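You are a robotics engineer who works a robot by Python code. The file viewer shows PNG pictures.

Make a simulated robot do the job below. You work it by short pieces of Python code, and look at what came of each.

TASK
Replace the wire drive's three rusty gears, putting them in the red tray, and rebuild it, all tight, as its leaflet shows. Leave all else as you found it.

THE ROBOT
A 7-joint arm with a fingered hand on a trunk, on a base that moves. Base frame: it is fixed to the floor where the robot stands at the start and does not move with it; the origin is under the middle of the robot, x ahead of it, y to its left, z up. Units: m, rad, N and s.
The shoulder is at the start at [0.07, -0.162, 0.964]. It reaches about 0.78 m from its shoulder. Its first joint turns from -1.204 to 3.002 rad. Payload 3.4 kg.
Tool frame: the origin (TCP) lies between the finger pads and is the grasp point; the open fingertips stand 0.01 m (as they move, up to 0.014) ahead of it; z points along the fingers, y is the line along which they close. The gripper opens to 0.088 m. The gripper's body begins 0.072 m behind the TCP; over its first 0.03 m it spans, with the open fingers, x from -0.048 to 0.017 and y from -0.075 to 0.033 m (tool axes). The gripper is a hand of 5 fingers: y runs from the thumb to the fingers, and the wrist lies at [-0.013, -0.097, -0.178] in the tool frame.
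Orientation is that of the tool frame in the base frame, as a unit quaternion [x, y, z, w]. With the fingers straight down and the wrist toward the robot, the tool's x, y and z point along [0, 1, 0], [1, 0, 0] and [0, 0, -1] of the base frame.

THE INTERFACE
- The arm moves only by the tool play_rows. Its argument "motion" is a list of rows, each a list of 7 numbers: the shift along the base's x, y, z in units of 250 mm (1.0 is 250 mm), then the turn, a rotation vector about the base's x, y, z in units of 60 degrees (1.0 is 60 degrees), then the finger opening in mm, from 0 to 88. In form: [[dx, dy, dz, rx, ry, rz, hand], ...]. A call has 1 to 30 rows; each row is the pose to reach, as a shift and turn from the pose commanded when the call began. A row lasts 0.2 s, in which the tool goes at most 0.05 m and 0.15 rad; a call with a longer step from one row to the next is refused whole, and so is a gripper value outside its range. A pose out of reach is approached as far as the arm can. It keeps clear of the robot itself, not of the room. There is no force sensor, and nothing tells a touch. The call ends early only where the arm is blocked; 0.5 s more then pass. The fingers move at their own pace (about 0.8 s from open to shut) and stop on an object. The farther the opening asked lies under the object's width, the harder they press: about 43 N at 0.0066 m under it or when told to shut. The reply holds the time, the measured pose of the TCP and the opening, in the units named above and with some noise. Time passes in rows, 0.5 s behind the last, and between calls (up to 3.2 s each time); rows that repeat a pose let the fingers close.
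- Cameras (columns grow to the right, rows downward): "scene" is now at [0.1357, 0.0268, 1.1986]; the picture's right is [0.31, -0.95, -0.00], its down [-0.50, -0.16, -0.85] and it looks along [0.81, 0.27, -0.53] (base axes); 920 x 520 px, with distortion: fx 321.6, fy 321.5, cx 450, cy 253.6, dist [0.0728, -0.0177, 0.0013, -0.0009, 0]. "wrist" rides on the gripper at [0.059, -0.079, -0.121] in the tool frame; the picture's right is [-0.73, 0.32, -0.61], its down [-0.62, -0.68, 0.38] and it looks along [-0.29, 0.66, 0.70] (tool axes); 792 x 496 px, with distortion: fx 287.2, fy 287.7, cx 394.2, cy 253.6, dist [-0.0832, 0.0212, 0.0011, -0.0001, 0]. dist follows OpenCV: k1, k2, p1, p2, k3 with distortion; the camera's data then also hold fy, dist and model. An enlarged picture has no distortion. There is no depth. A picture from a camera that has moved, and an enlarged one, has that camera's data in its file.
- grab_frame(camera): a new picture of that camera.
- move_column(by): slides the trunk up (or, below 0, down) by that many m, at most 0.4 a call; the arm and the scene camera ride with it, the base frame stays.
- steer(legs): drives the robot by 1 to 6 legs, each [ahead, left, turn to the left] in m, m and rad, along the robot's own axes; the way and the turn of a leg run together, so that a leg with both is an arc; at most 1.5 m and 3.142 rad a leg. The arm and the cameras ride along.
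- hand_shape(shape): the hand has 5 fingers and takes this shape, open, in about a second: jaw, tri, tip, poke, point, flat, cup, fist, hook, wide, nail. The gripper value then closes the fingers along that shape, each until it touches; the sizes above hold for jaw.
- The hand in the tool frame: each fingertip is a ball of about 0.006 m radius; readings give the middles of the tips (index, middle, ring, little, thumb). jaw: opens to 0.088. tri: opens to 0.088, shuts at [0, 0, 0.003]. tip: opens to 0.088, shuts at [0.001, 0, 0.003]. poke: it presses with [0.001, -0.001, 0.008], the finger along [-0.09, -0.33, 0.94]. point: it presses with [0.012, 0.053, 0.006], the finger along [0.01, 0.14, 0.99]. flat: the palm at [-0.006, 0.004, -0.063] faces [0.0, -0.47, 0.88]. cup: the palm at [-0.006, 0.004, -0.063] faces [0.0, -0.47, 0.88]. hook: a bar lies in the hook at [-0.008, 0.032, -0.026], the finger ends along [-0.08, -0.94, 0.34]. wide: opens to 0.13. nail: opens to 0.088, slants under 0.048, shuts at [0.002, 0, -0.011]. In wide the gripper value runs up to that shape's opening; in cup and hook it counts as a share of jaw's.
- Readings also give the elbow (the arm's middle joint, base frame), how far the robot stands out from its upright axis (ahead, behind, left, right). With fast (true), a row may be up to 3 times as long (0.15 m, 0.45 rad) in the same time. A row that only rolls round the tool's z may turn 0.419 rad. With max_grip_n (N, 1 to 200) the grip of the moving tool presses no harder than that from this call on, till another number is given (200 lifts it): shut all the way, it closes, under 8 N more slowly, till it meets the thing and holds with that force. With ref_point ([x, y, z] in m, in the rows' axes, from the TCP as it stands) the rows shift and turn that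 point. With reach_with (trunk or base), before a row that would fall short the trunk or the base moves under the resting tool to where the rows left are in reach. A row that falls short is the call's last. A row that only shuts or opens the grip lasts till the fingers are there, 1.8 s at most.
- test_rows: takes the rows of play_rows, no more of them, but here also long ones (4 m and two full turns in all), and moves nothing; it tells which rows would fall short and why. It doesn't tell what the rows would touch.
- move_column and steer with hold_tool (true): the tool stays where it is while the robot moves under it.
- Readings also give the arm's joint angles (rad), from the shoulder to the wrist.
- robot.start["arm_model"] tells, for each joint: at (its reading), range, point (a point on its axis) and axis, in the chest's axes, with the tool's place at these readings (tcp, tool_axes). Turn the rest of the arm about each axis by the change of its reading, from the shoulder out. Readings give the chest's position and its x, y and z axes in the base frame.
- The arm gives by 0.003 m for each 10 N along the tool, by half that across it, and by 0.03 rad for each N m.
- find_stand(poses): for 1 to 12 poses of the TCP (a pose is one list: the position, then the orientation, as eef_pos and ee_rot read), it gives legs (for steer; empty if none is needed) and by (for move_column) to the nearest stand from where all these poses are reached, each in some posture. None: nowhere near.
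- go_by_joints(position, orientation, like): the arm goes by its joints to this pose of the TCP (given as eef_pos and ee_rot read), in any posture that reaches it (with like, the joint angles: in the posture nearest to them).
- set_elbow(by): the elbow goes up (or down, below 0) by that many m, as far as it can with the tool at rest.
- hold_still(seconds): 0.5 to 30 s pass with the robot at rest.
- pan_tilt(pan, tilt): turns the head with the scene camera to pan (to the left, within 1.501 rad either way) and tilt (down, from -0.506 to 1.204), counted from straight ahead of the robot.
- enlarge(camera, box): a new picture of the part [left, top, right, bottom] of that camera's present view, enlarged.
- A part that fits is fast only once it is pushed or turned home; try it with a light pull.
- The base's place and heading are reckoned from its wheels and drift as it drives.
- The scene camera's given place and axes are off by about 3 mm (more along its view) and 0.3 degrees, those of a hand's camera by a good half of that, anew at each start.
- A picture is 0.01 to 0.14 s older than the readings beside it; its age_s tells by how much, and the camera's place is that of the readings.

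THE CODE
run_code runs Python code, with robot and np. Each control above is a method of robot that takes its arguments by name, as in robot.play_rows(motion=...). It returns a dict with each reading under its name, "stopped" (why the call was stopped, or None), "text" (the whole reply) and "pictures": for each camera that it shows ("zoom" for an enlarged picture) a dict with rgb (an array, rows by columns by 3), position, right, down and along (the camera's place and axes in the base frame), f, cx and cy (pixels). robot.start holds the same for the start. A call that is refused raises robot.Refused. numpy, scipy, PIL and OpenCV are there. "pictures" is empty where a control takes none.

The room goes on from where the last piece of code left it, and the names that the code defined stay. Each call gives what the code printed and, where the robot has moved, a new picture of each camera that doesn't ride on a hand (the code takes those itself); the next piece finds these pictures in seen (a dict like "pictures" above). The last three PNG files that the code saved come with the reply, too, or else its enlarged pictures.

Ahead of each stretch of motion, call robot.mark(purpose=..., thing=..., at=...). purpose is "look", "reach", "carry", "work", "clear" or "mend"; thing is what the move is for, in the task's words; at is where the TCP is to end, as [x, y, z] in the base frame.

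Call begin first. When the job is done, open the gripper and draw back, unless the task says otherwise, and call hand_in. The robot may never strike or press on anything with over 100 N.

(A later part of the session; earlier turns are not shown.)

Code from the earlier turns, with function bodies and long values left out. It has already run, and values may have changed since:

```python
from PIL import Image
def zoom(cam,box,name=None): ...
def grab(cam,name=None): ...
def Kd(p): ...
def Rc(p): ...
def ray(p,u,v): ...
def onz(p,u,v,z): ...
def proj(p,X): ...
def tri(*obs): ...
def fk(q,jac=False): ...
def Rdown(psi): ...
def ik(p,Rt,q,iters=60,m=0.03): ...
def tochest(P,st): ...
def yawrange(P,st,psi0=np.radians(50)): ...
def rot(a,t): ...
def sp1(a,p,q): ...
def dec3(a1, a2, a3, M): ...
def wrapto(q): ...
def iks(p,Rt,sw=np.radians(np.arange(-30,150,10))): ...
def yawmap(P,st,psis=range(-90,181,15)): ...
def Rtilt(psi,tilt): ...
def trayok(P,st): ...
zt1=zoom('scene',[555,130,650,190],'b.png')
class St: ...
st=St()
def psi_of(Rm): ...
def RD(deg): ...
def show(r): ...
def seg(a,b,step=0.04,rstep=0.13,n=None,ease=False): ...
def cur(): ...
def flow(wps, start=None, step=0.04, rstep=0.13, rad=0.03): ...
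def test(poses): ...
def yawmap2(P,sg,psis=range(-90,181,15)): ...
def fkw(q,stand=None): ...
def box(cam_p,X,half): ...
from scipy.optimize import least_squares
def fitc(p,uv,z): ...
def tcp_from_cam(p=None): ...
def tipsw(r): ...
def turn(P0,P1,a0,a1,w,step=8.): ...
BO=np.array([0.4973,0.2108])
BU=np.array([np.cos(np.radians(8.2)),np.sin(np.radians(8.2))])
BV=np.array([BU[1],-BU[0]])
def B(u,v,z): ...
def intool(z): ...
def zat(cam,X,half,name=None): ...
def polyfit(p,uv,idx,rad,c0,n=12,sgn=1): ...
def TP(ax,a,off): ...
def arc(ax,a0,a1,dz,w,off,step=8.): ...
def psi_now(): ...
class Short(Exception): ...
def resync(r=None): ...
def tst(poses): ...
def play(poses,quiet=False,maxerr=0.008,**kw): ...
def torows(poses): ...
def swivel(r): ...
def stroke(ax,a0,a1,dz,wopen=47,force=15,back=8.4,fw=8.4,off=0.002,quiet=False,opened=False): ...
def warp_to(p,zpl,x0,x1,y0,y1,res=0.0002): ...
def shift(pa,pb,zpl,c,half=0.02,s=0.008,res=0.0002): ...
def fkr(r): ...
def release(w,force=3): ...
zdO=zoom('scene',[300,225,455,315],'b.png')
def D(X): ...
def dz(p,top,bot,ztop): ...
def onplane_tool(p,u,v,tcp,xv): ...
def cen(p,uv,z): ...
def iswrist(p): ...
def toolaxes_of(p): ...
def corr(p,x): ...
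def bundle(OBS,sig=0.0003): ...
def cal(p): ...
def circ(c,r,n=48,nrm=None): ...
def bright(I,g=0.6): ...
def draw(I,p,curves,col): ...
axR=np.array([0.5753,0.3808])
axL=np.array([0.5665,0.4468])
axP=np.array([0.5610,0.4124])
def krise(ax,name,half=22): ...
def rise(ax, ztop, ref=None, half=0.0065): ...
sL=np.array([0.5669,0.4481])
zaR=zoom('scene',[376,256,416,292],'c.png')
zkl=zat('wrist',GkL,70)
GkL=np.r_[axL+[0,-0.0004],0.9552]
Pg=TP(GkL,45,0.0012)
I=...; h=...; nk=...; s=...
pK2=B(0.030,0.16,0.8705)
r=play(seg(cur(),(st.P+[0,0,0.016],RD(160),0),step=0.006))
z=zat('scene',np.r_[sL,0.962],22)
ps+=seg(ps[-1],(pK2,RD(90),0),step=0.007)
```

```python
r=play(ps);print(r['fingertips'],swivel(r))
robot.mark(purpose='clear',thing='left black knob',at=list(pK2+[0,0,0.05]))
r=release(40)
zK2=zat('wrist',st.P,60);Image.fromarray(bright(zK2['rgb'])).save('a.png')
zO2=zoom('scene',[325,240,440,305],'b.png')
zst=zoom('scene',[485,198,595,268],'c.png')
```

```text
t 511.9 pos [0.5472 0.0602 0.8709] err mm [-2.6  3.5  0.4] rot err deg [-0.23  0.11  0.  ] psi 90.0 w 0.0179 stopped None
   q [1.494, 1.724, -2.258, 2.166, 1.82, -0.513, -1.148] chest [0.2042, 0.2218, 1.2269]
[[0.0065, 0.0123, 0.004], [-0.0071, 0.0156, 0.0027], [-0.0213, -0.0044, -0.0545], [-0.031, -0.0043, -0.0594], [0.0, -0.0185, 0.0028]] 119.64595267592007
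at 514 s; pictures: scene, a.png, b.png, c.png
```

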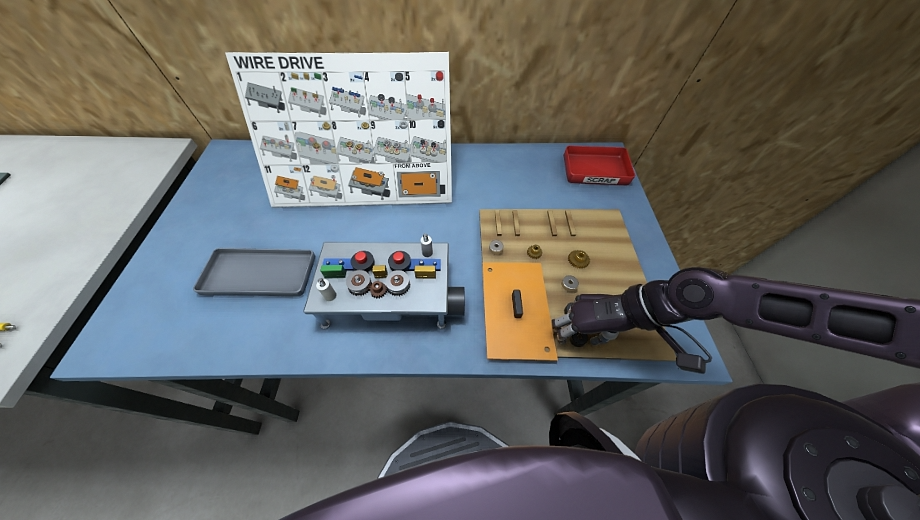

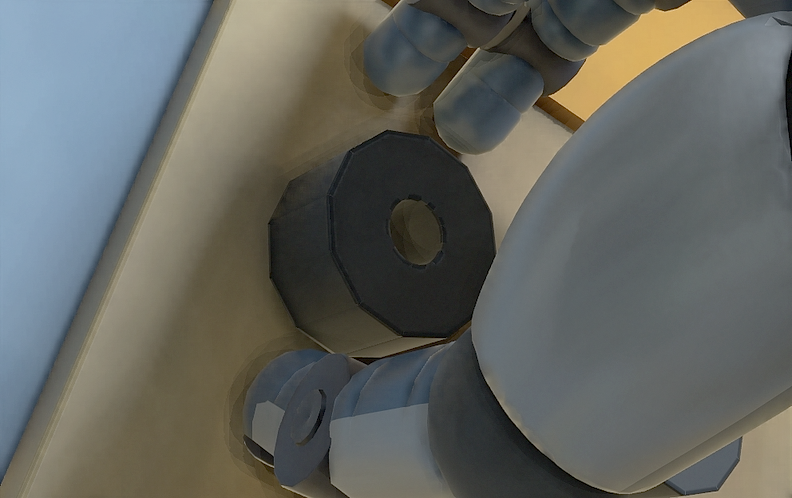

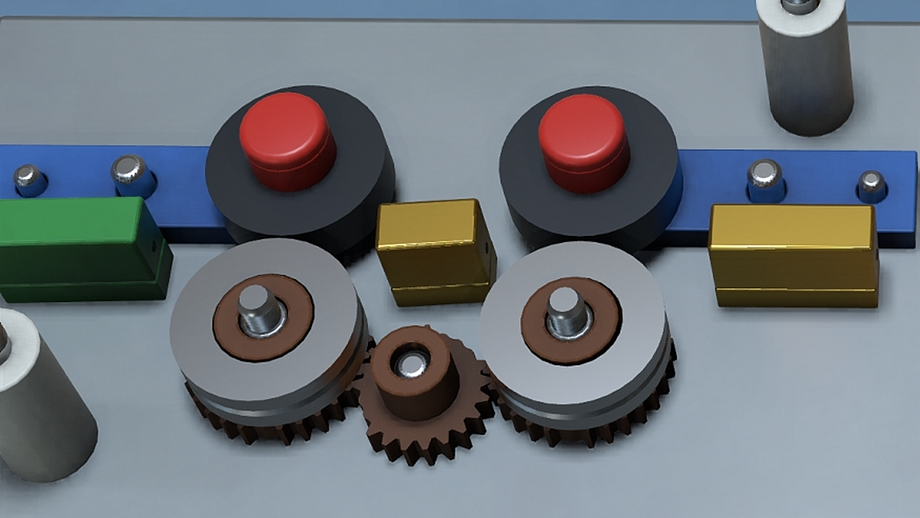

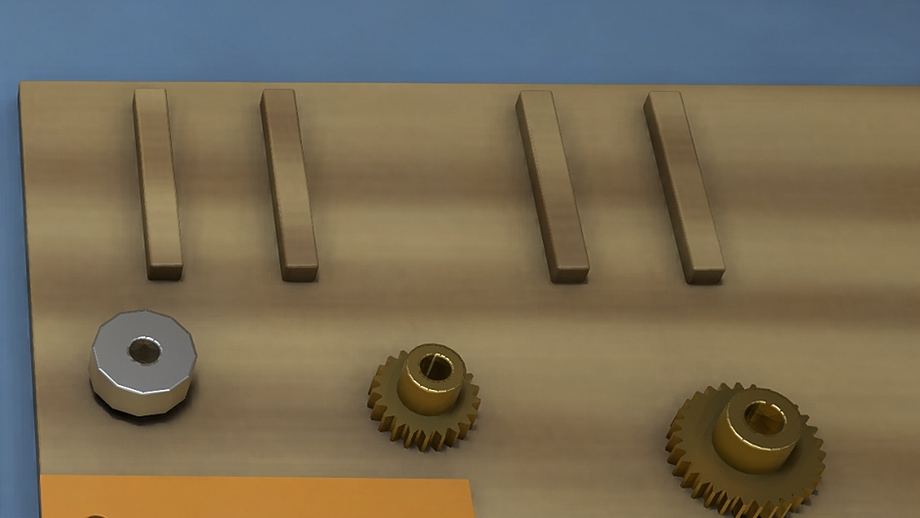

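```python
ZP=0.9215
def Dz(p,u,v,z): return np.round(D(onz(p,u,v,z)),1)
def height(p,bot,top):
    X=onz(p,*bot,ZP);s=least_squares(lambda h:proj(p,X+[0,0,h[0]])-top,[0.01]);return round(ZP+s.x[0],4),np.round(s.fun,1)
print('centre guide bottom front',Dz(zaR,132,263,ZP),Dz(zaR,307,263,ZP),'back right',Dz(zaR,322,186,ZP+0.004),height(zaR,(132,263),(93,152)),height(zaR,(307,263),(276,153)))
for z in (0.944,0.9455): print(' top',[Dz(zaR,u,v,z) for u,v in ((93,152),(276,153),(286,71),(103,70))])
print('right guide bottom',Dz(zO2,719,306,ZP),Dz(zO2,877,308,ZP),height(zO2,(719,306),(709,247)),[Dz(zO2,u,v,0.9445) for u,v in ((709,247),(712,205))])
print('left guide bottom',Dz(zO2,166,300,ZP),height(zO2,(166,300),(133,242)),[Dz(zO2,u,v,0.9445) for u,v in ((133,242),(143,197))])
for z in (0.942,0.944,0.946):
    a=fitc(zO2,[(499,170),(520,115),(593,86),(655,108),(680,160),(660,208),(588,236),(525,214)],z)[0];print('press R',z,D(np.r_[a[:2],z]),a[2])
    a=fitc(zO2,[(205,170),(232,112),(300,85),(360,104),(386,155),(365,205),(292,235),(228,213)],z)[0];print('press L',z,D(np.r_[a[:2],z]),a[2])
print('post',Dz(zdO,165,368,ZP),Dz(zdO,126,300,0.965))
for n,uv in dict(s1=[(150,264),(182,264),(133,89),(164,89)],s2=[(283,266),(318,266),(263,90),(293,90)],s3=[(555,268),(589,268),(519,91),(551,91)],s4=[(690,270),(725,270),(649,92),(680,92)]).items():
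    X=np.array([onz(cal(zst),u,v,0.862) for u,v in uv]);print(n,X.mean(0),np.round(((X[:,:2]-BO)@np.c_[BU,BV])*1e3,1).tolist())
```

```text
centre guide bottom front [-10.5 -10.8 921.5] [-10.4  10.6 921.5] back right [ -1.8  12.1 925.5] (np.float64(0.947), array([-4.6,  1.8])) (np.float64(0.9468), array([-5.5,  1.8]))
 top [array([ -8.4, -11.2, 944. ]), array([ -8.4,  10.5, 944. ]), array([  3.1,  10.3, 944. ]), array([  3.2, -11.7, 944. ])]
 top [array([ -9.3, -10.8, 945.5]), array([ -9.4,  10.9, 945.5]), array([  2.1,  10.7, 945.5]), array([  2.2, -11.2, 945.5])]
right guide bottom [-10.3  62.3 921.5] [-10.7  98.  921.5] (np.float64(0.9476), array([-0.8,  0.1])) [array([ -8.5,  62.1, 944.5]), array([  2.3,  62. , 944.5])]
left guide bottom [ -9.  -63.1 921.5] (np.float64(0.9474), array([ 1. , -0.5])) [array([ -7.5, -64.4, 944.5]), array([  4.1, -64.4, 944.5])]
press R 0.942 [ 15.7973  33.4666 942.    ] 0.020216884325998476
press L 0.942 [ 15.8714 -32.7509 942.    ] 0.0201734577047074
press R 0.944 [ 14.5137  33.8496 944.    ] 0.02013356726715962
press L 0.944 [ 14.5875 -32.095  944.    ] 0.020090319614021274
press R 0.946 [ 13.2302  34.2327 946.    ] 0.020050250208321838
press L 0.946 [ 13.3037 -31.439  946.    ] 0.020007181523334465
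post [-43.4 -82.6 921.5] [-45.3 -79.  965. ]
s1 [0.7982 0.2108 0.862 ] [[263.1, 38.0], [263.1, 47.5], [332.4, 38.2], [332.4, 48.0]]
s2 [0.8033 0.1708 0.862 ] [[262.4, 77.5], [262.4, 88.0], [332.0, 79.0], [332.0, 88.5]]
s3 [0.8143 0.0908 0.862 ] [[261.6, 158.4], [261.6, 168.5], [331.6, 159.4], [331.6, 169.4]]
s4 [0.8194 0.0508 0.862 ] [[260.9, 198.4], [260.9, 208.8], [331.1, 200.1], [331.1, 209.8]]
at 514 s; pictures: none, as the robot has not moved
```

```python
Gr=np.r_[axR,0.941]
robot.mark(purpose='reach',thing='right feed roller',at=list(Gr))
ps=flow([(st.P+[0,0,0.07],RD(90),42),(np.array([0.565,0.20,1.01]),RD(88),60),(np.r_[axR+[0,-0.01],1.01],RD(86.2),80)],step=0.04,rad=0.06)
r=play(ps)
r=robot.hand_shape(shape='tip');print(r['fingertips'],r['width']);st.w=88
r=play(flow([(np.r_[axR,0.99],RD(86.2),55),(np.r_[axR,0.966],RD(86.2),49)],step=0.015));print(r['fingertips'])
zr1=zat('wrist',Gr+[0,0,0.01],80);I=bright(zr1['rgb']);draw(I,cal(zr1),[circ(np.r_[axR,0.9415],0.020),circ(np.r_[axR,0.951],0.003),circ(np.r_[axP,0.9415],0.0085)],(0,255,0));Image.fromarray(I).save('a.png')
zr1s=zat('scene',Gr+[0,0,0.02],36);Image.fromarray(bright(zr1s['rgb'],0.7)).save('b.png')
```

```text
t 517.3 pos [0.5737 0.3732 1.0104] err mm [-1.6  2.4  0.4] rot err deg [0.   0.   0.02] psi 86.2 w 0.0774 stopped None
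   q [1.538, 0.757, -1.682, 2.236, 1.178, -0.89, 0.492] chest [0.2058, 0.2232, 1.2246]
[[0.0005, 0.0486, 0.0024], [-0.0084, -0.0024, -0.0375], [-0.021, -0.0063, -0.0464], [-0.031, -0.0065, -0.0519], [0.0006, -0.0499, 0.0006]] 0.0801
t 520.1 pos [0.5747 0.3816 0.9652] err mm [-0.6  0.8 -0.8] rot err deg [0.   0.   0.02] psi 86.2 w 0.0457 stopped None
   q [1.436, 0.716, -1.74, 2.173, 1.031, -0.831, 0.517] chest [0.2074, 0.2233, 1.2281]
[[-0.0002, 0.0281, 0.004], [-0.0077, -0.0038, -0.0406], [-0.021, -0.0063, -0.0464], [-0.031, -0.0065, -0.0519], [0.0005, -0.0283, 0.0033]]
at 520 s; pictures: scene, a.png, b.png
```

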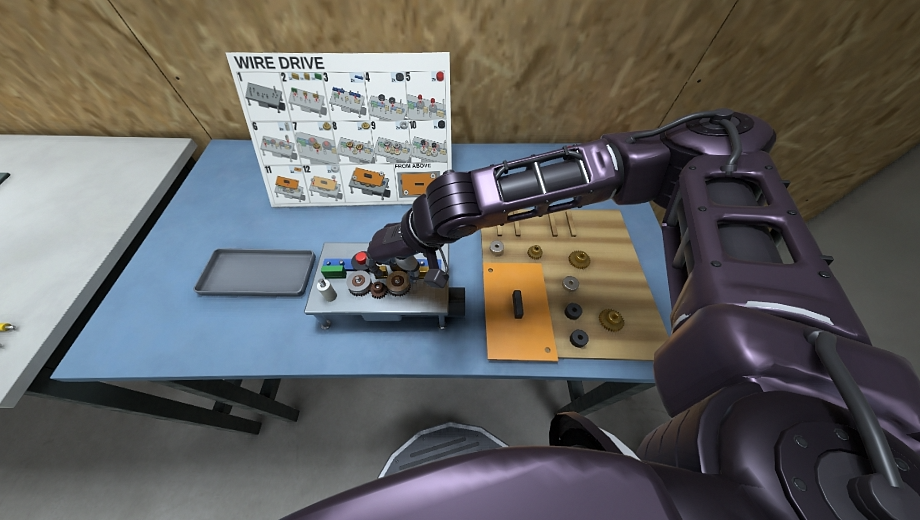

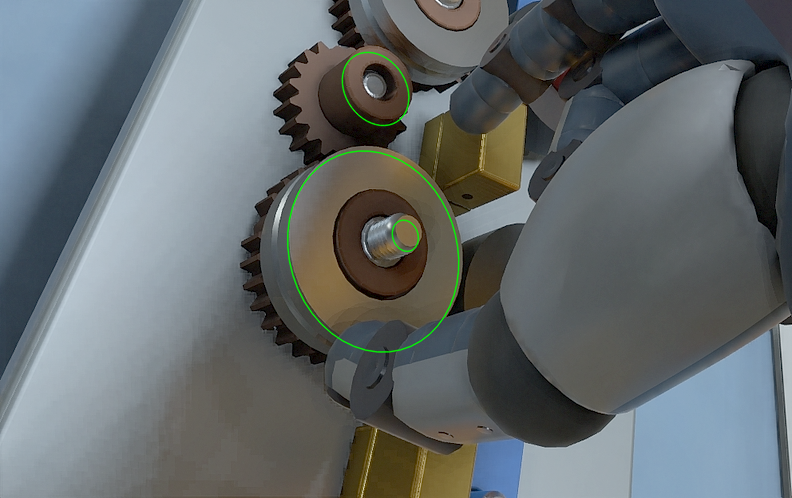

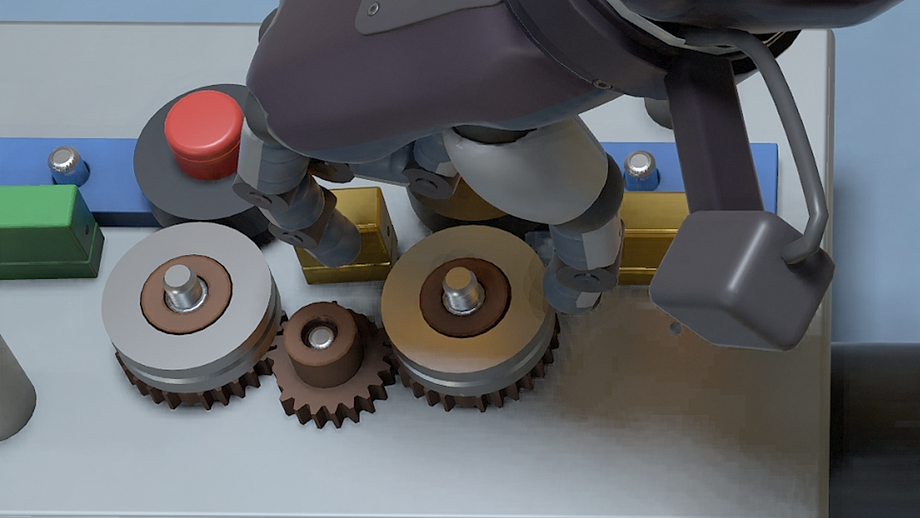

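```python
axR=np.array([0.5753,0.3812]);Gr=np.r_[axR,0.9415]
r=play(seg(cur(),(np.r_[axR,0.956],RD(88),52.5),n=2)+seg((np.r_[axR,0.956],RD(88),52.5),(Gr,RD(88),52.5),step=0.005));print(r['fingertips'])
def look(X,wh=70,sh=26,curves=None,g=0.65):
    zw=zat('wrist',X,wh);I=bright(zw['rgb'],g)
    if curves: draw(I,cal(zw),curves,(0,255,0))
    Image.fromarray(I).save('a.png')
    zs=zat('scene',X,sh);I=bright(zs['rgb'],g)
    if curves: draw(I,cal(zs),curves,(0,255,0))
    Image.fromarray(I).save('b.png');return zw,zs
zw_,zs_=look(Gr)
```

```text
t 521.4 pos [0.5742 0.3832 0.9424] err mm [-1.1  2.   0.9] rot err deg [-0.23  0.    0.05] psi 88.1 w 0.0511 stopped None
   q [1.391, 0.702, -1.765, 2.129, 1.007, -0.791, 0.464] chest [0.2071, 0.2232, 1.2281]
[[0.0005, 0.0326, 0.0032], [-0.0087, -0.0034, -0.0399], [-0.0216, -0.0062, -0.0463], [-0.031, -0.0065, -0.0519], [0.0003, -0.0326, 0.0017]]
at 521 s; pictures: scene, a.png, b.png
```

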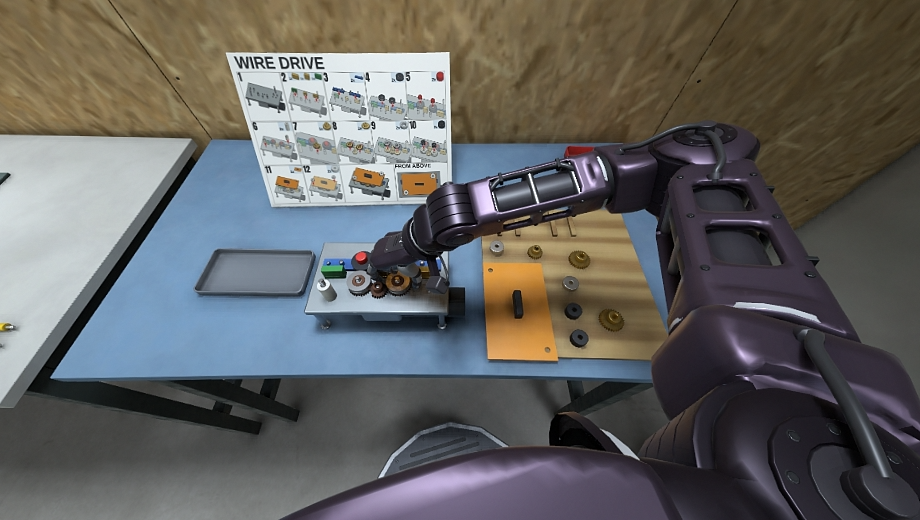

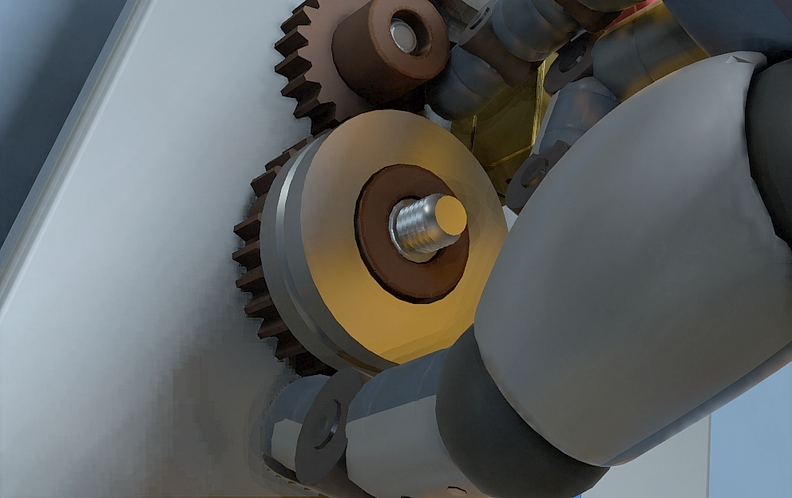

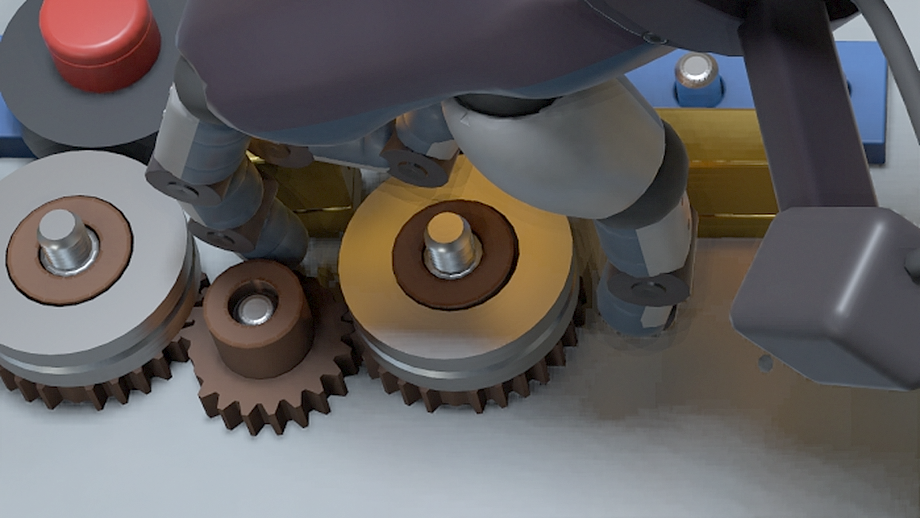

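```python
Gr=np.r_[axR+[0.0003,-0.0005],0.9405]
r=play([(Gr,RD(88),46),(Gr,RD(88),0)],max_grip_n=14);print(r['fingertips'])
zRg=zat('wrist',Gr,70);Image.fromarray(bright(zRg['rgb'])).save('c.png')
pR1=B(0.135,0.235,0.868)
robot.mark(purpose='carry',thing='right feed roller',at=list(pR1))
r=play(seg(cur(),(Gr+[0,0,0.028],RD(88),0),step=0.005));print(r['fingertips'])
zRu,zRus=look(st.P)
```

```text
t 522.5 pos [0.5744 0.3832 0.9421] err mm [-1.2  2.5  1.6] rot err deg [ 0.11 -0.23  0.05] psi 88.1 w 0.0343 stopped None
   q [1.388, 0.703, -1.763, 2.128, 1.004, -0.785, 0.464] chest [0.2048, 0.2243, 1.2296]
[[0.0003, 0.0231, 0.0033], [-0.0077, -0.0028, -0.0468], [-0.0213, -0.0057, -0.0518], [-0.0299, -0.0074, -0.0557], [0.0003, -0.0231, 0.0018]]
t 524.1 pos [0.5733 0.3829 0.9672] err mm [-2.3  2.2 -1.3] rot err deg [-0.23  0.   -0.18] psi 87.8 w 0.0335 stopped None
   q [1.445, 0.709, -1.735, 2.162, 1.077, -0.831, 0.466] chest [0.2054, 0.2235, 1.2272]
[[0.0003, 0.0231, 0.0033], [-0.0077, -0.0018, -0.0502], [-0.0209, -0.004, -0.0551], [-0.0299, -0.0049, -0.059], [0.0003, -0.0231, 0.0018]]
at 524 s; pictures: scene, c.png, a.png, b.png
```

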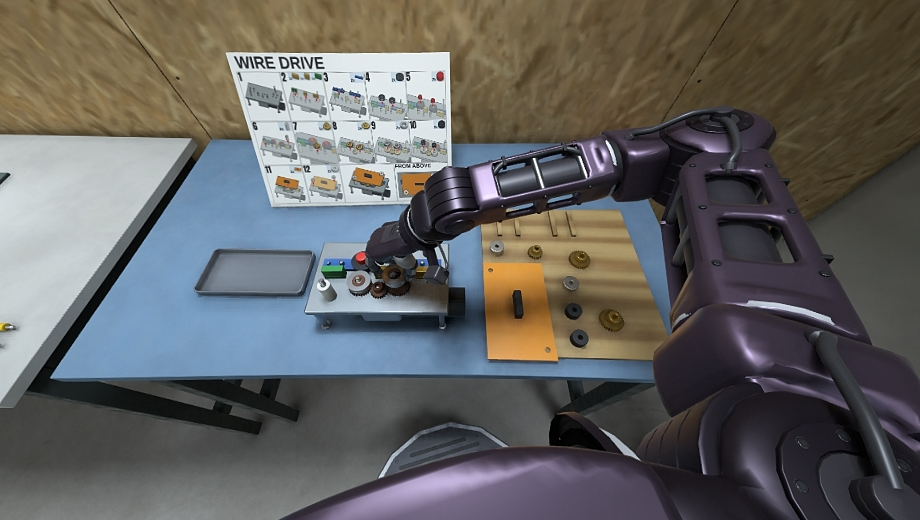

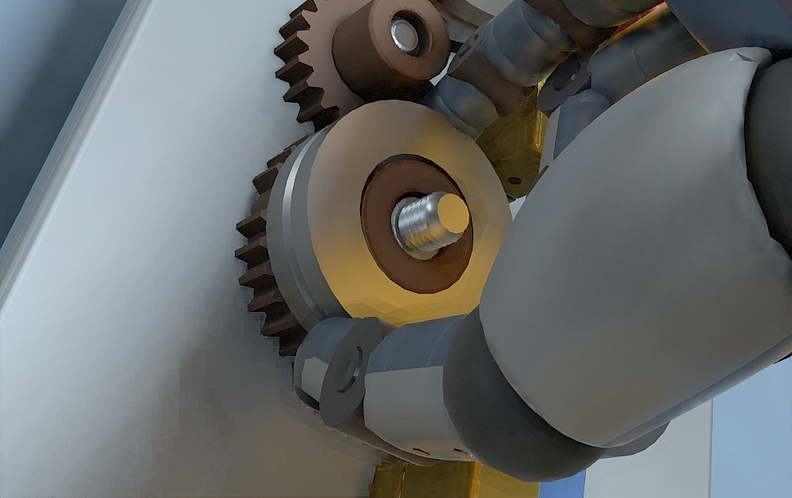

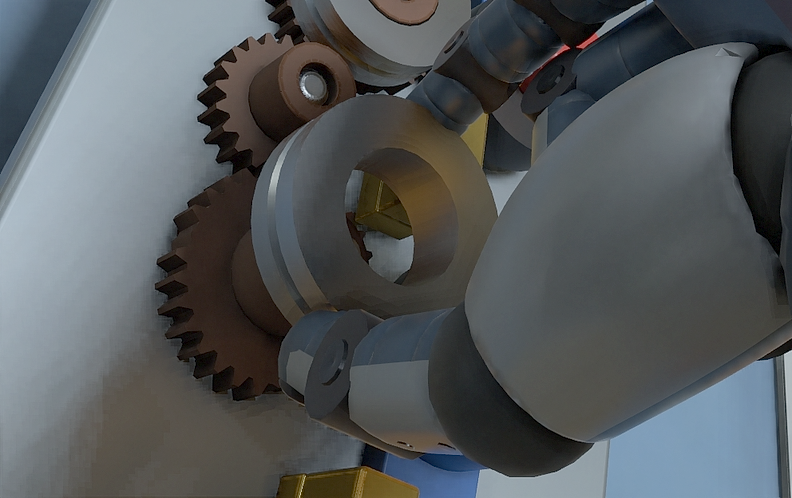

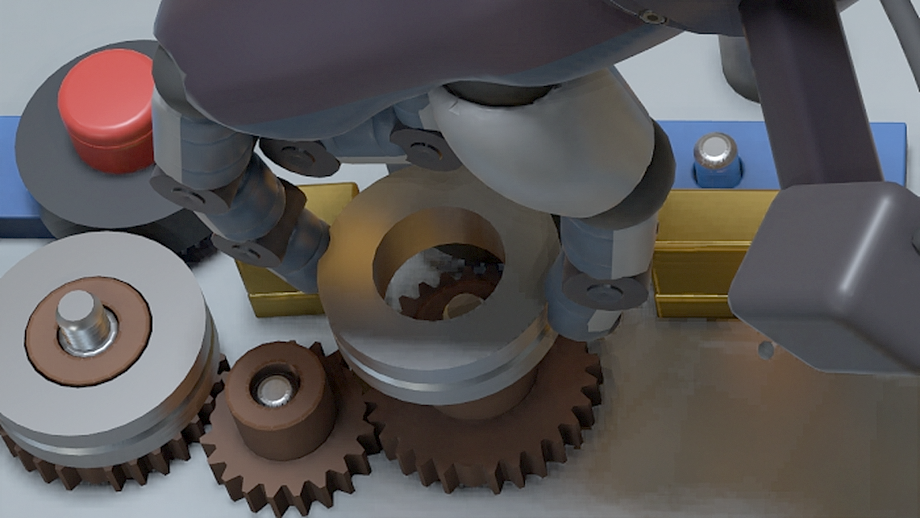

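```python
pR1=B(0.135,0.237,0.8675)
ps=flow([(st.P+[0,0,0.03],RD(88),0),(np.r_[pR1[:2]+[-0.02,0.08],1.0],RD(88),0),(pR1+[0,0,0.02],RD(88),0)],step=0.04,rad=0.07)
ps+=seg(ps[-1],(pR1,RD(88),0),step=0.007)
r=play(ps);print(r['fingertips'],swivel(r))
za=zat('wrist',st.P,70);Image.fromarray(bright(za['rgb'])).save('c.png')
robot.mark(purpose='clear',thing='right feed roller',at=list(pR1+[0,0,0.05]))
r=release(52)
zR1=zat('wrist',st.P,70);Image.fromarray(bright(zR1['rgb'])).save('a.png')
zO3=zoom('scene',[335,245,425,305],'b.png')
```

```text
t 527.5 pos [ 0.6644 -0.0024  0.8681] err mm [-0.3  2.1  0.6] rot err deg [ 0.    0.11 -0.18] psi 87.8 w 0.0335 stopped None
   q [1.288, 1.55, -1.944, 1.63, 2.374, -0.752, -1.634] chest [0.2051, 0.2221, 1.2262]
[[0.0003, 0.0231, 0.0033], [-0.0077, -0.0018, -0.0502], [-0.0209, -0.004, -0.0551], [-0.0299, -0.0049, -0.059], [0.0003, -0.0231, 0.0018]] 119.51796646224733
at 530 s; pictures: scene, c.png, a.png, b.png
```

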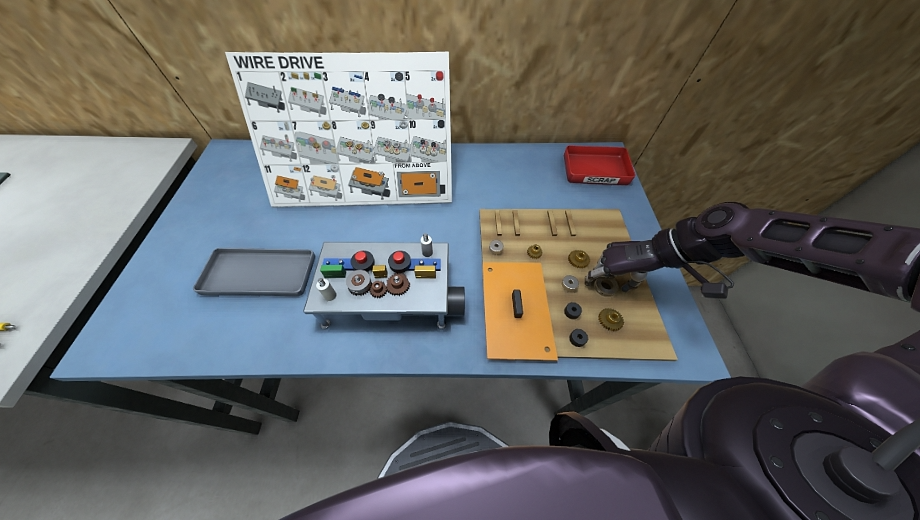

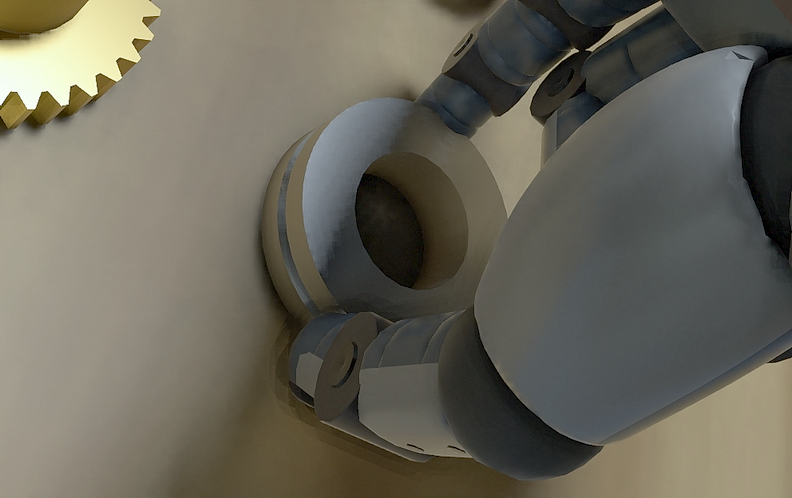

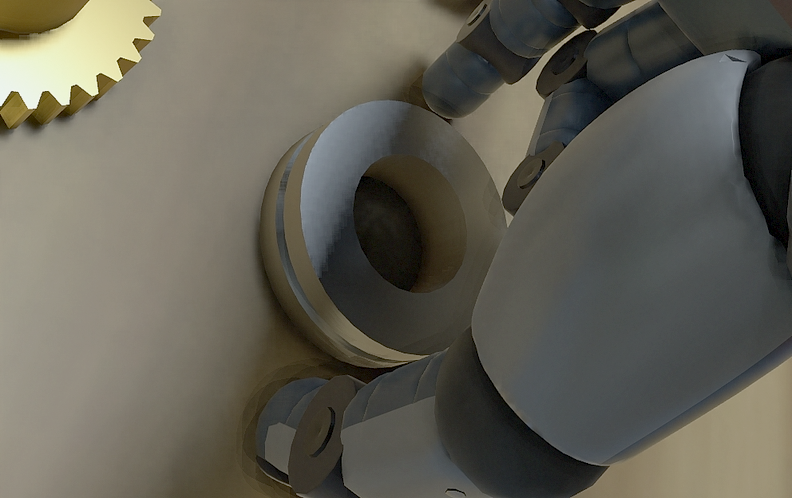

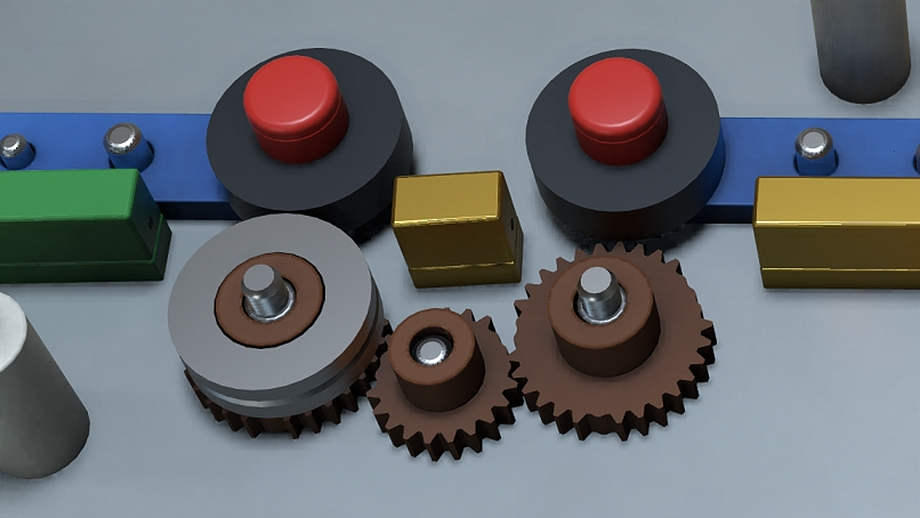

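```python
tc=zs_['tcp']
for n,uv,xv in (('idx DIP',(222,235),0.007),('idx PIP',(183,188),0.007),('idx PIP out',(145,175),0.007),('idx DIP out',(190,225),0.007),('thumb IP',(647,290),0.008),('thumb IP out',(690,291),0.008),('thumb IP in',(608,286),0.008)):
    print('open',n,onplane_tool(cal(zs_),*uv,tc,xv))
tc=zRus['tcp']
for n,uv,xv in (('idx DIP',(252,252),0.007),('idx PIP',(192,194),0.007),('idx PIP out',(151,180),0.007),('thumb IP',(605,292),0.008),('thumb IP out',(648,293),0.008)):
    print('shut',n,onplane_tool(cal(zRus),*uv,tc,xv))
for p,uvs in ((zs_,[(222,235),(183,188),(647,290)]),):
    for uv,uw in zip(uvs,[(481,17),None,(327,425)]):
        if uw: X,e=tri((cal(p),*uv),(cal(zw_),*uw));a,b=p['tcp'];print(b.T@(X-a)*1e3,e)
a=fitc(zdO,[(85,303),(97,277),(130,267),(161,285),(166,305),(150,328),(118,335),(92,325)],0.9645)[0];print('post top',D(np.r_[a[:2],0.9645]),a[2])
print('guideL',[Dz(zO3,u,v,0.9475) for u,v in ((139,169),(129,220))],'centre',[Dz(zO3,u,v,0.9475) for u,v in ((391,224),(500,222),(502,172),(396,176))])
print('axes',[Dz(zO3,u,v,0.9515) for u,v in ((260,275),(596,278))],Dz(zO3,432,344,0.942))
for uv in ([(206,140),(232,80),(310,48),(375,66),(401,122),(378,180),(300,210),(230,187)],[(526,135),(552,77),(628,49),(692,72),(719,128),(695,182),(620,209),(552,187)]):
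    a=fitc(zO3,uv,0.942)[0];print('press',D(np.r_[a[:2],0.942]),a[2])
```

```text
open idx DIP [ 7.     35.0082 -6.1622]
open idx PIP [  7.      38.7597 -20.8859]
open idx PIP out [  7.      44.8318 -23.3385]
open idx DIP out [ 7.     40.3197 -7.9592]
open thumb IP [  8.     -40.3821 -12.8293]
open thumb IP out [  8.     -47.8895 -14.9164]
open thumb IP in [  8.     -33.624  -12.0307]
shut idx DIP [ 7.     27.32   -6.5584]
shut idx PIP [  7.      33.9621 -22.7495]
shut idx PIP out [  7.      40.2313 -25.2073]
shut thumb IP [  8.     -33.1975 -13.7191]
shut thumb IP out [  8.     -40.4421 -15.6221]
[  9.0014  33.2661 -11.1859] [0.0005, 0.0005]
[  9.7636 -41.3547 -18.1068] [0.0008, 0.0008]
post top [-45.247  -79.3411 964.5   ] 0.011032713363303094
guideL [array([  2.4, -63.2, 947.5]), array([ -9.7, -63. , 947.5])] centre [array([-10.5, -10.2, 947.5]), array([-10. ,  11.6, 947.5]), array([  1.8,  10.7, 947.5]), array([  0.8, -10.7, 947.5])]
axes [array([-24.6, -33.2, 951.5]), array([-25.1,  33. , 951.5])] [-34.7   0.2 942. ]
press [ 15.9931 -32.8342 942.    ] 0.020209698862414506
press [ 16.0559  33.1835 942.    ] 0.01993167334541463
at 530 s; pictures: none, as the robot has not moved
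```

```python
axL=np.array([0.5667,0.4470]);GrL=np.r_[axL,0.9405]
robot.mark(purpose='reach',thing='left feed roller',at=list(GrL))
ps=flow([(st.P+[0,0,0.07],RD(88),52),(np.array([0.60,0.20,1.005]),RD(72),52),(np.r_[axL,1.0],RD(51.2),52),(np.r_[axL,0.962],RD(51.2),52)],step=0.04,rad=0.04)
ps=[(p,Rm,52. if i<4 else 49.) for i,(p,Rm,w) in enumerate(ps)]
r=play(ps);print(r['fingertips'])
def tipcirc(dz=0):
    a,b=tcp_from_cam();T=np.array(st.last['fingertips'])[[0,4]]@b.T+a
    return [circ(np.r_[t[:2],dz],0.0062) for t in T]
zw_,zs_=look(np.r_[axL,0.948],80,30,[circ(np.r_[axL,0.9415],0.020),circ(np.r_[axL,0.951],0.003)]+tipcirc(0.9415));print(zw_['tcp'][0])
```

```text
t 533.2 pos [0.5654 0.4476 0.9608] err mm [-1.3  0.6 -1.2] rot err deg [ 0.08  0.22 -0.21] psi 51.0 w 0.0486 stopped None
   q [1.592, 0.333, -1.916, 2.121, 0.728, -1.182, 1.555] chest [0.2058, 0.2238, 1.2245]
[[0.0005, 0.0313, 0.0025], [-0.0078, -0.0028, -0.0391], [-0.021, -0.0056, -0.046], [-0.0301, -0.0074, -0.0519], [0.0002, -0.0317, 0.0016]]
[0.5656 0.4466 0.961 ]
at 533 s; pictures: scene, a.png, b.png
```

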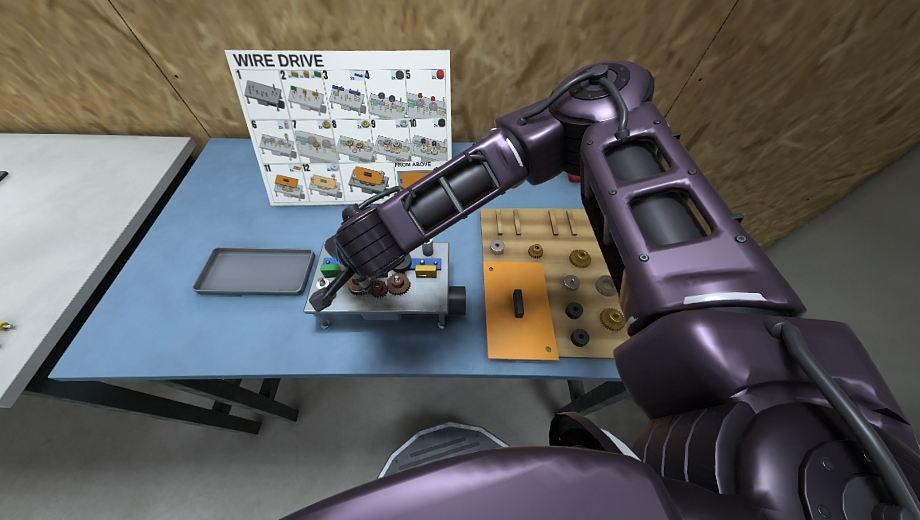

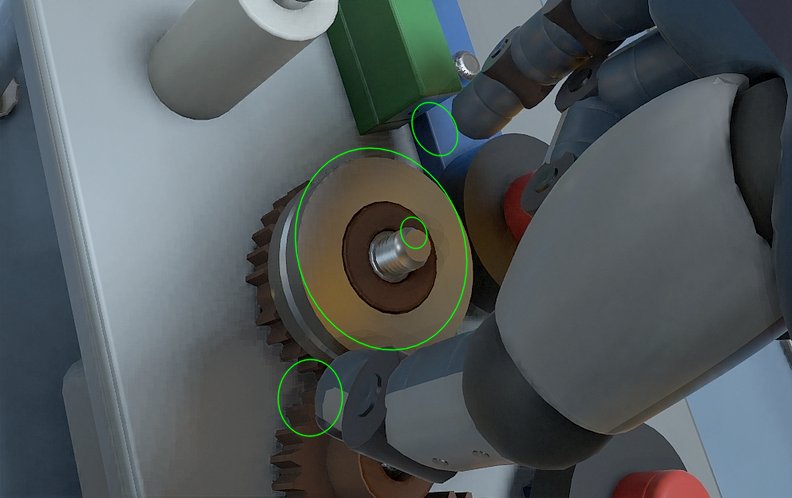

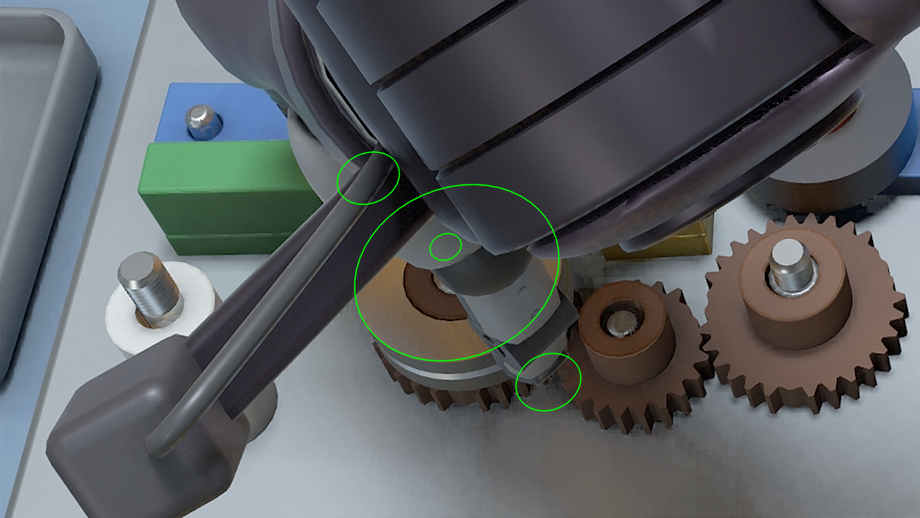

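```python
X=onz(cal(zw_),416,246,0.951);X2=onz(cal(zw_),390,257,0.9415);d=(X+X2)/2-zw_['tcp'][0];print(X,X2,d)
GrL=np.r_[st.P[:2]+np.array([0.0007,-0.0018]),0.941]
r=play(seg(cur(),(np.r_[GrL[:2],0.955],RD(51.2),49),n=1)+seg((np.r_[GrL[:2],0.955],RD(51.2),49),(GrL,RD(51.2),49),step=0.004));print(r['fingertips'])
zw_,zs_=look(GrL)
```

```text
[0.5667 0.4444 0.951 ] [0.567  0.4444 0.9415] [ 0.0012 -0.0023 -0.0147]
t 534.7 pos [0.5664 0.4461 0.9421] err mm [-1.   0.9  1.1] rot err deg [ 0.29  0.14 -0.46] psi 50.7 w 0.0477 stopped None
   q [1.541, 0.333, -1.936, 2.098, 0.667, -1.173, 1.559] chest [0.2057, 0.2222, 1.2255]
[[-0.001, 0.0287, 0.0036], [-0.0078, -0.0028, -0.0391], [-0.021, -0.0056, -0.046], [-0.0301, -0.0074, -0.0519], [0.0002, -0.0317, 0.0016]]
at 535 s; pictures: scene, a.png, b.png
```

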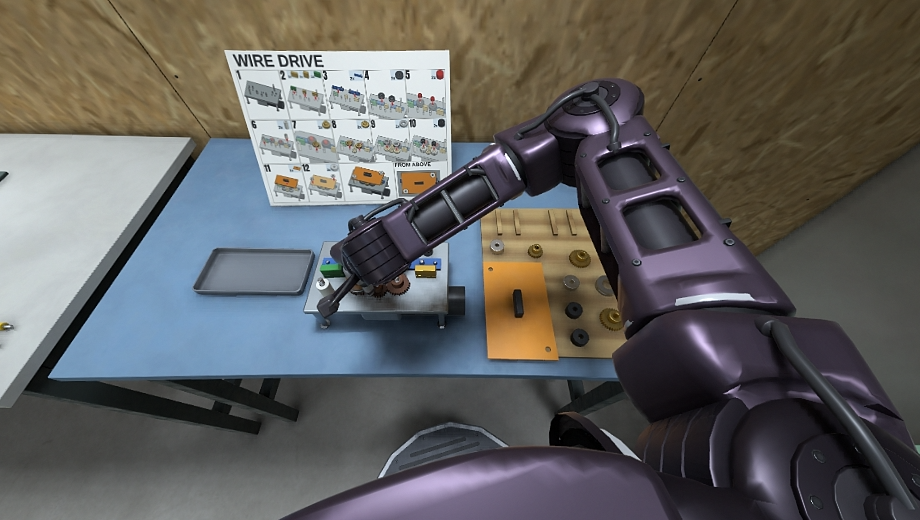

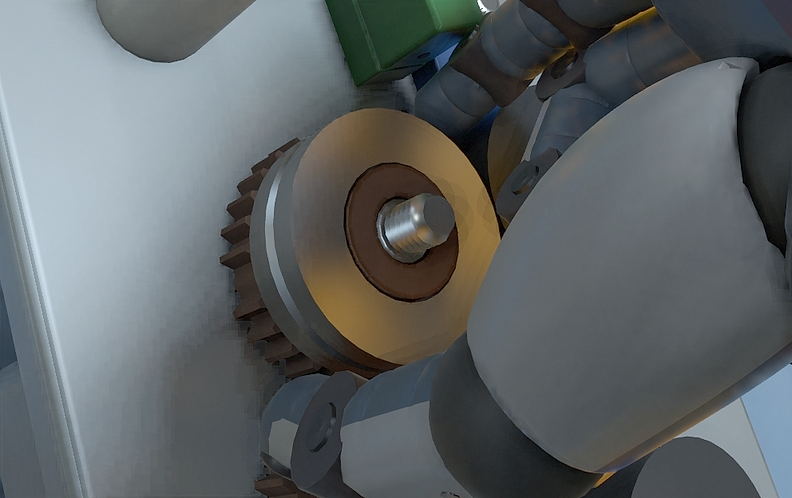

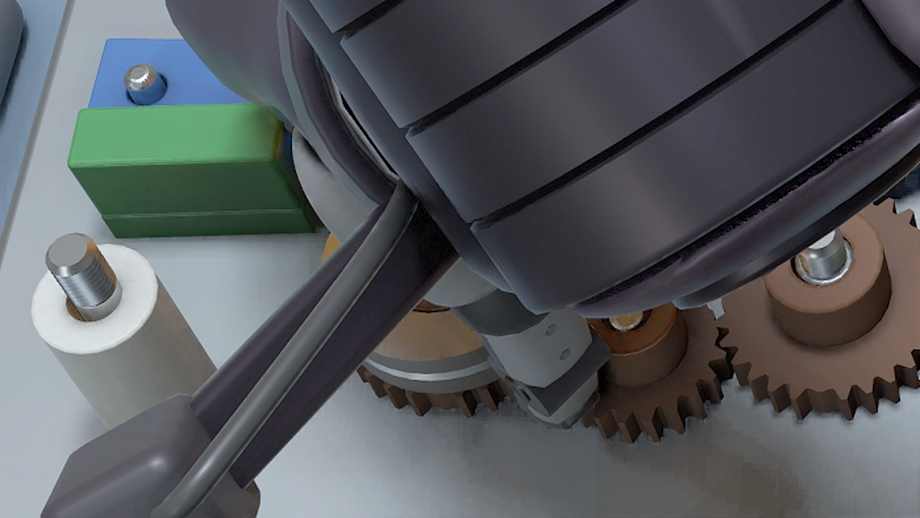

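```python
GrL=GrL+[-0.0004,0.0002,-0.0003]
r=play([(GrL,RD(51.2),0)],max_grip_n=14);print(r['fingertips'])
zLg=zat('wrist',GrL,70);Image.fromarray(bright(zLg['rgb'])).save('c.png')
pR2=B(0.205,0.275,0.8675)
robot.mark(purpose='carry',thing='left feed roller',at=list(pR2))
r=play(seg(cur(),(GrL+[0,0,0.028],RD(51.2),0),step=0.005));print(r['fingertips'])
zLu,zLus=look(st.P)
```

```text
t 536.4 pos [0.5656 0.4467 0.9422] err mm [-1.4  1.3  1.5] rot err deg [-0.1   0.4  -0.21] psi 51.0 w 0.0317 stopped None
   q [1.541, 0.332, -1.936, 2.096, 0.674, -1.169, 1.555] chest [0.2061, 0.2234, 1.2243]
[[0.0, 0.0209, 0.0029], [-0.0072, -0.0028, -0.0443], [-0.021, -0.0056, -0.0501], [-0.0296, -0.0066, -0.0544], [-0.0001, -0.0234, 0.0021]]
t 538.0 pos [0.5678 0.4487 0.9701] err mm [0.8 3.3 1.4] rot err deg [ 0.08  0.22 -0.1 ] psi 51.1 w 0.031 stopped None
   q [1.595, 0.344, -1.89, 2.126, 0.749, -1.192, 1.532] chest [0.2066, 0.2238, 1.2243]
[[0.0011, 0.0209, 0.0026], [-0.0065, -0.0002, -0.0505], [-0.0202, -0.0033, -0.0543], [-0.031, -0.0044, -0.0589], [0.0, -0.0239, 0.0027]]
at 538 s; pictures: scene, c.png, a.png, b.png
```

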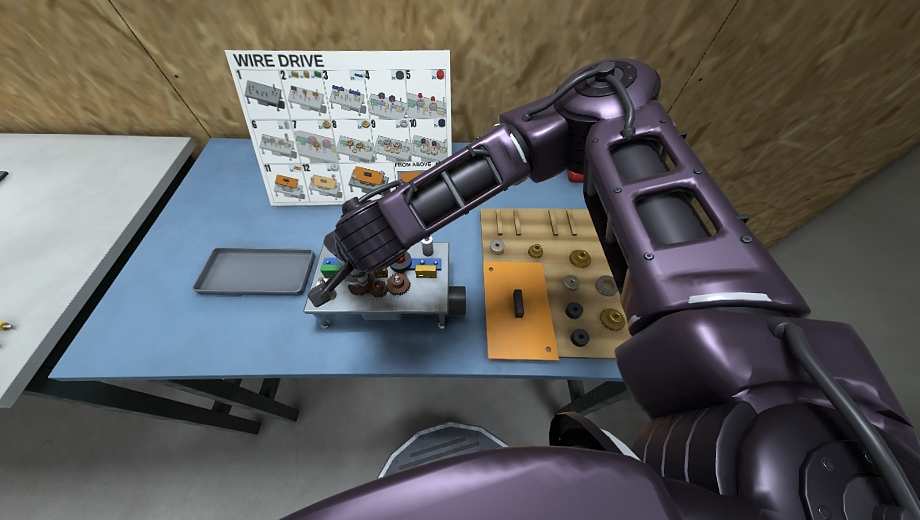

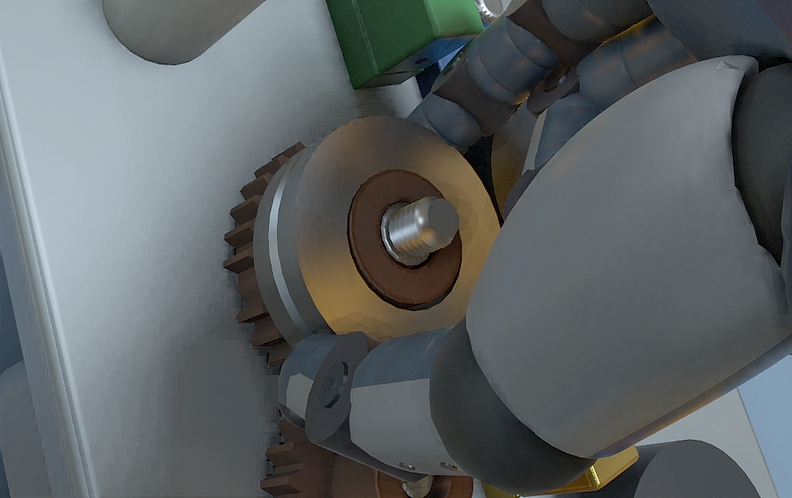

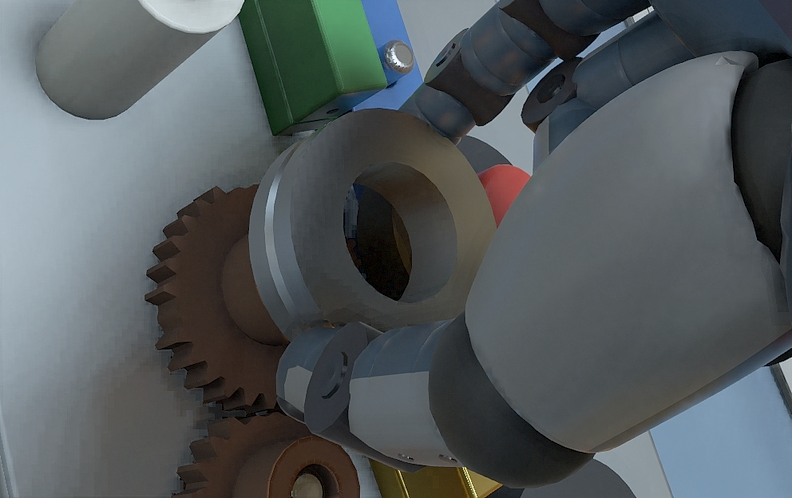

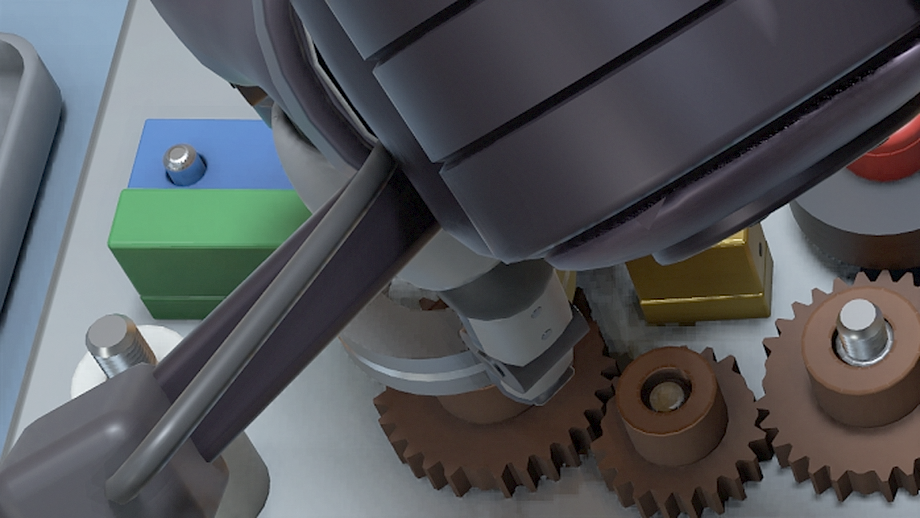

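```python
pR2=B(0.205,0.272,0.868)
ps=flow([(st.P+[0,0,0.032],RD(52),0),(np.array([0.61,0.22,1.005]),RD(62),0),(np.r_[pR2[:2]+[-0.02,0.04],0.97],RD(55),0),(pR2+[0,0,0.02],RD(52),0)],step=0.04,rad=0.07)
ps+=seg(ps[-1],(pR2,RD(52),0),step=0.007)
r=play(ps);print(r['fingertips'],swivel(r))
robot.mark(purpose='clear',thing='left feed roller',at=list(pR2+[0,0,0.05]))
r=release(52)
zR2=zat('wrist',st.P,70);Image.fromarray(bright(zR2['rgb'])).save('a.png')
zO4=zoom('scene',[340,255,420,305],'b.png')
for n,uv in dict(FL=(232,338),FR=(755,362),BR=(680,122),BL=(190,98)).items(): print('tray',n,onz(cal(zt1),*uv,0.878))
for n,uv in dict(FL=(205,412),FR=(712,441)).items(): print('tray foot',n,onz(cal(zt1),*uv,0.844))
zTw=zat('wrist',[0.99,-0.02,0.87],70,'c.png')
```

```text
t 542.0 pos [ 0.7383 -0.0276  0.8679] err mm [-0.7  1.6 -0.1] rot err deg [ 0.03 -0.25 -0.28] psi 51.7 w 0.0319 stopped None
   q [1.637, 1.515, -2.304, 1.539, 2.36, -0.426, -1.121] chest [0.2047, 0.221, 1.2245]
[[0.0011, 0.0209, 0.0026], [-0.0065, -0.0002, -0.0505], [-0.0212, -0.0036, -0.055], [-0.031, -0.0044, -0.0589], [0.001, -0.0233, 0.0019]] 121.28286254131191
tray FL [0.959  0.0443 0.878 ]
tray FR [ 0.97   -0.0986  0.878 ]
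tray BR [ 1.0742 -0.0942  0.878 ]
tray BL [1.0647 0.0497 0.878 ]
tray foot FL [0.9666 0.041  0.844 ]
tray foot FR [ 0.9754 -0.103   0.844 ]
at 544 s; pictures: scene, a.png, b.png, c.png
```

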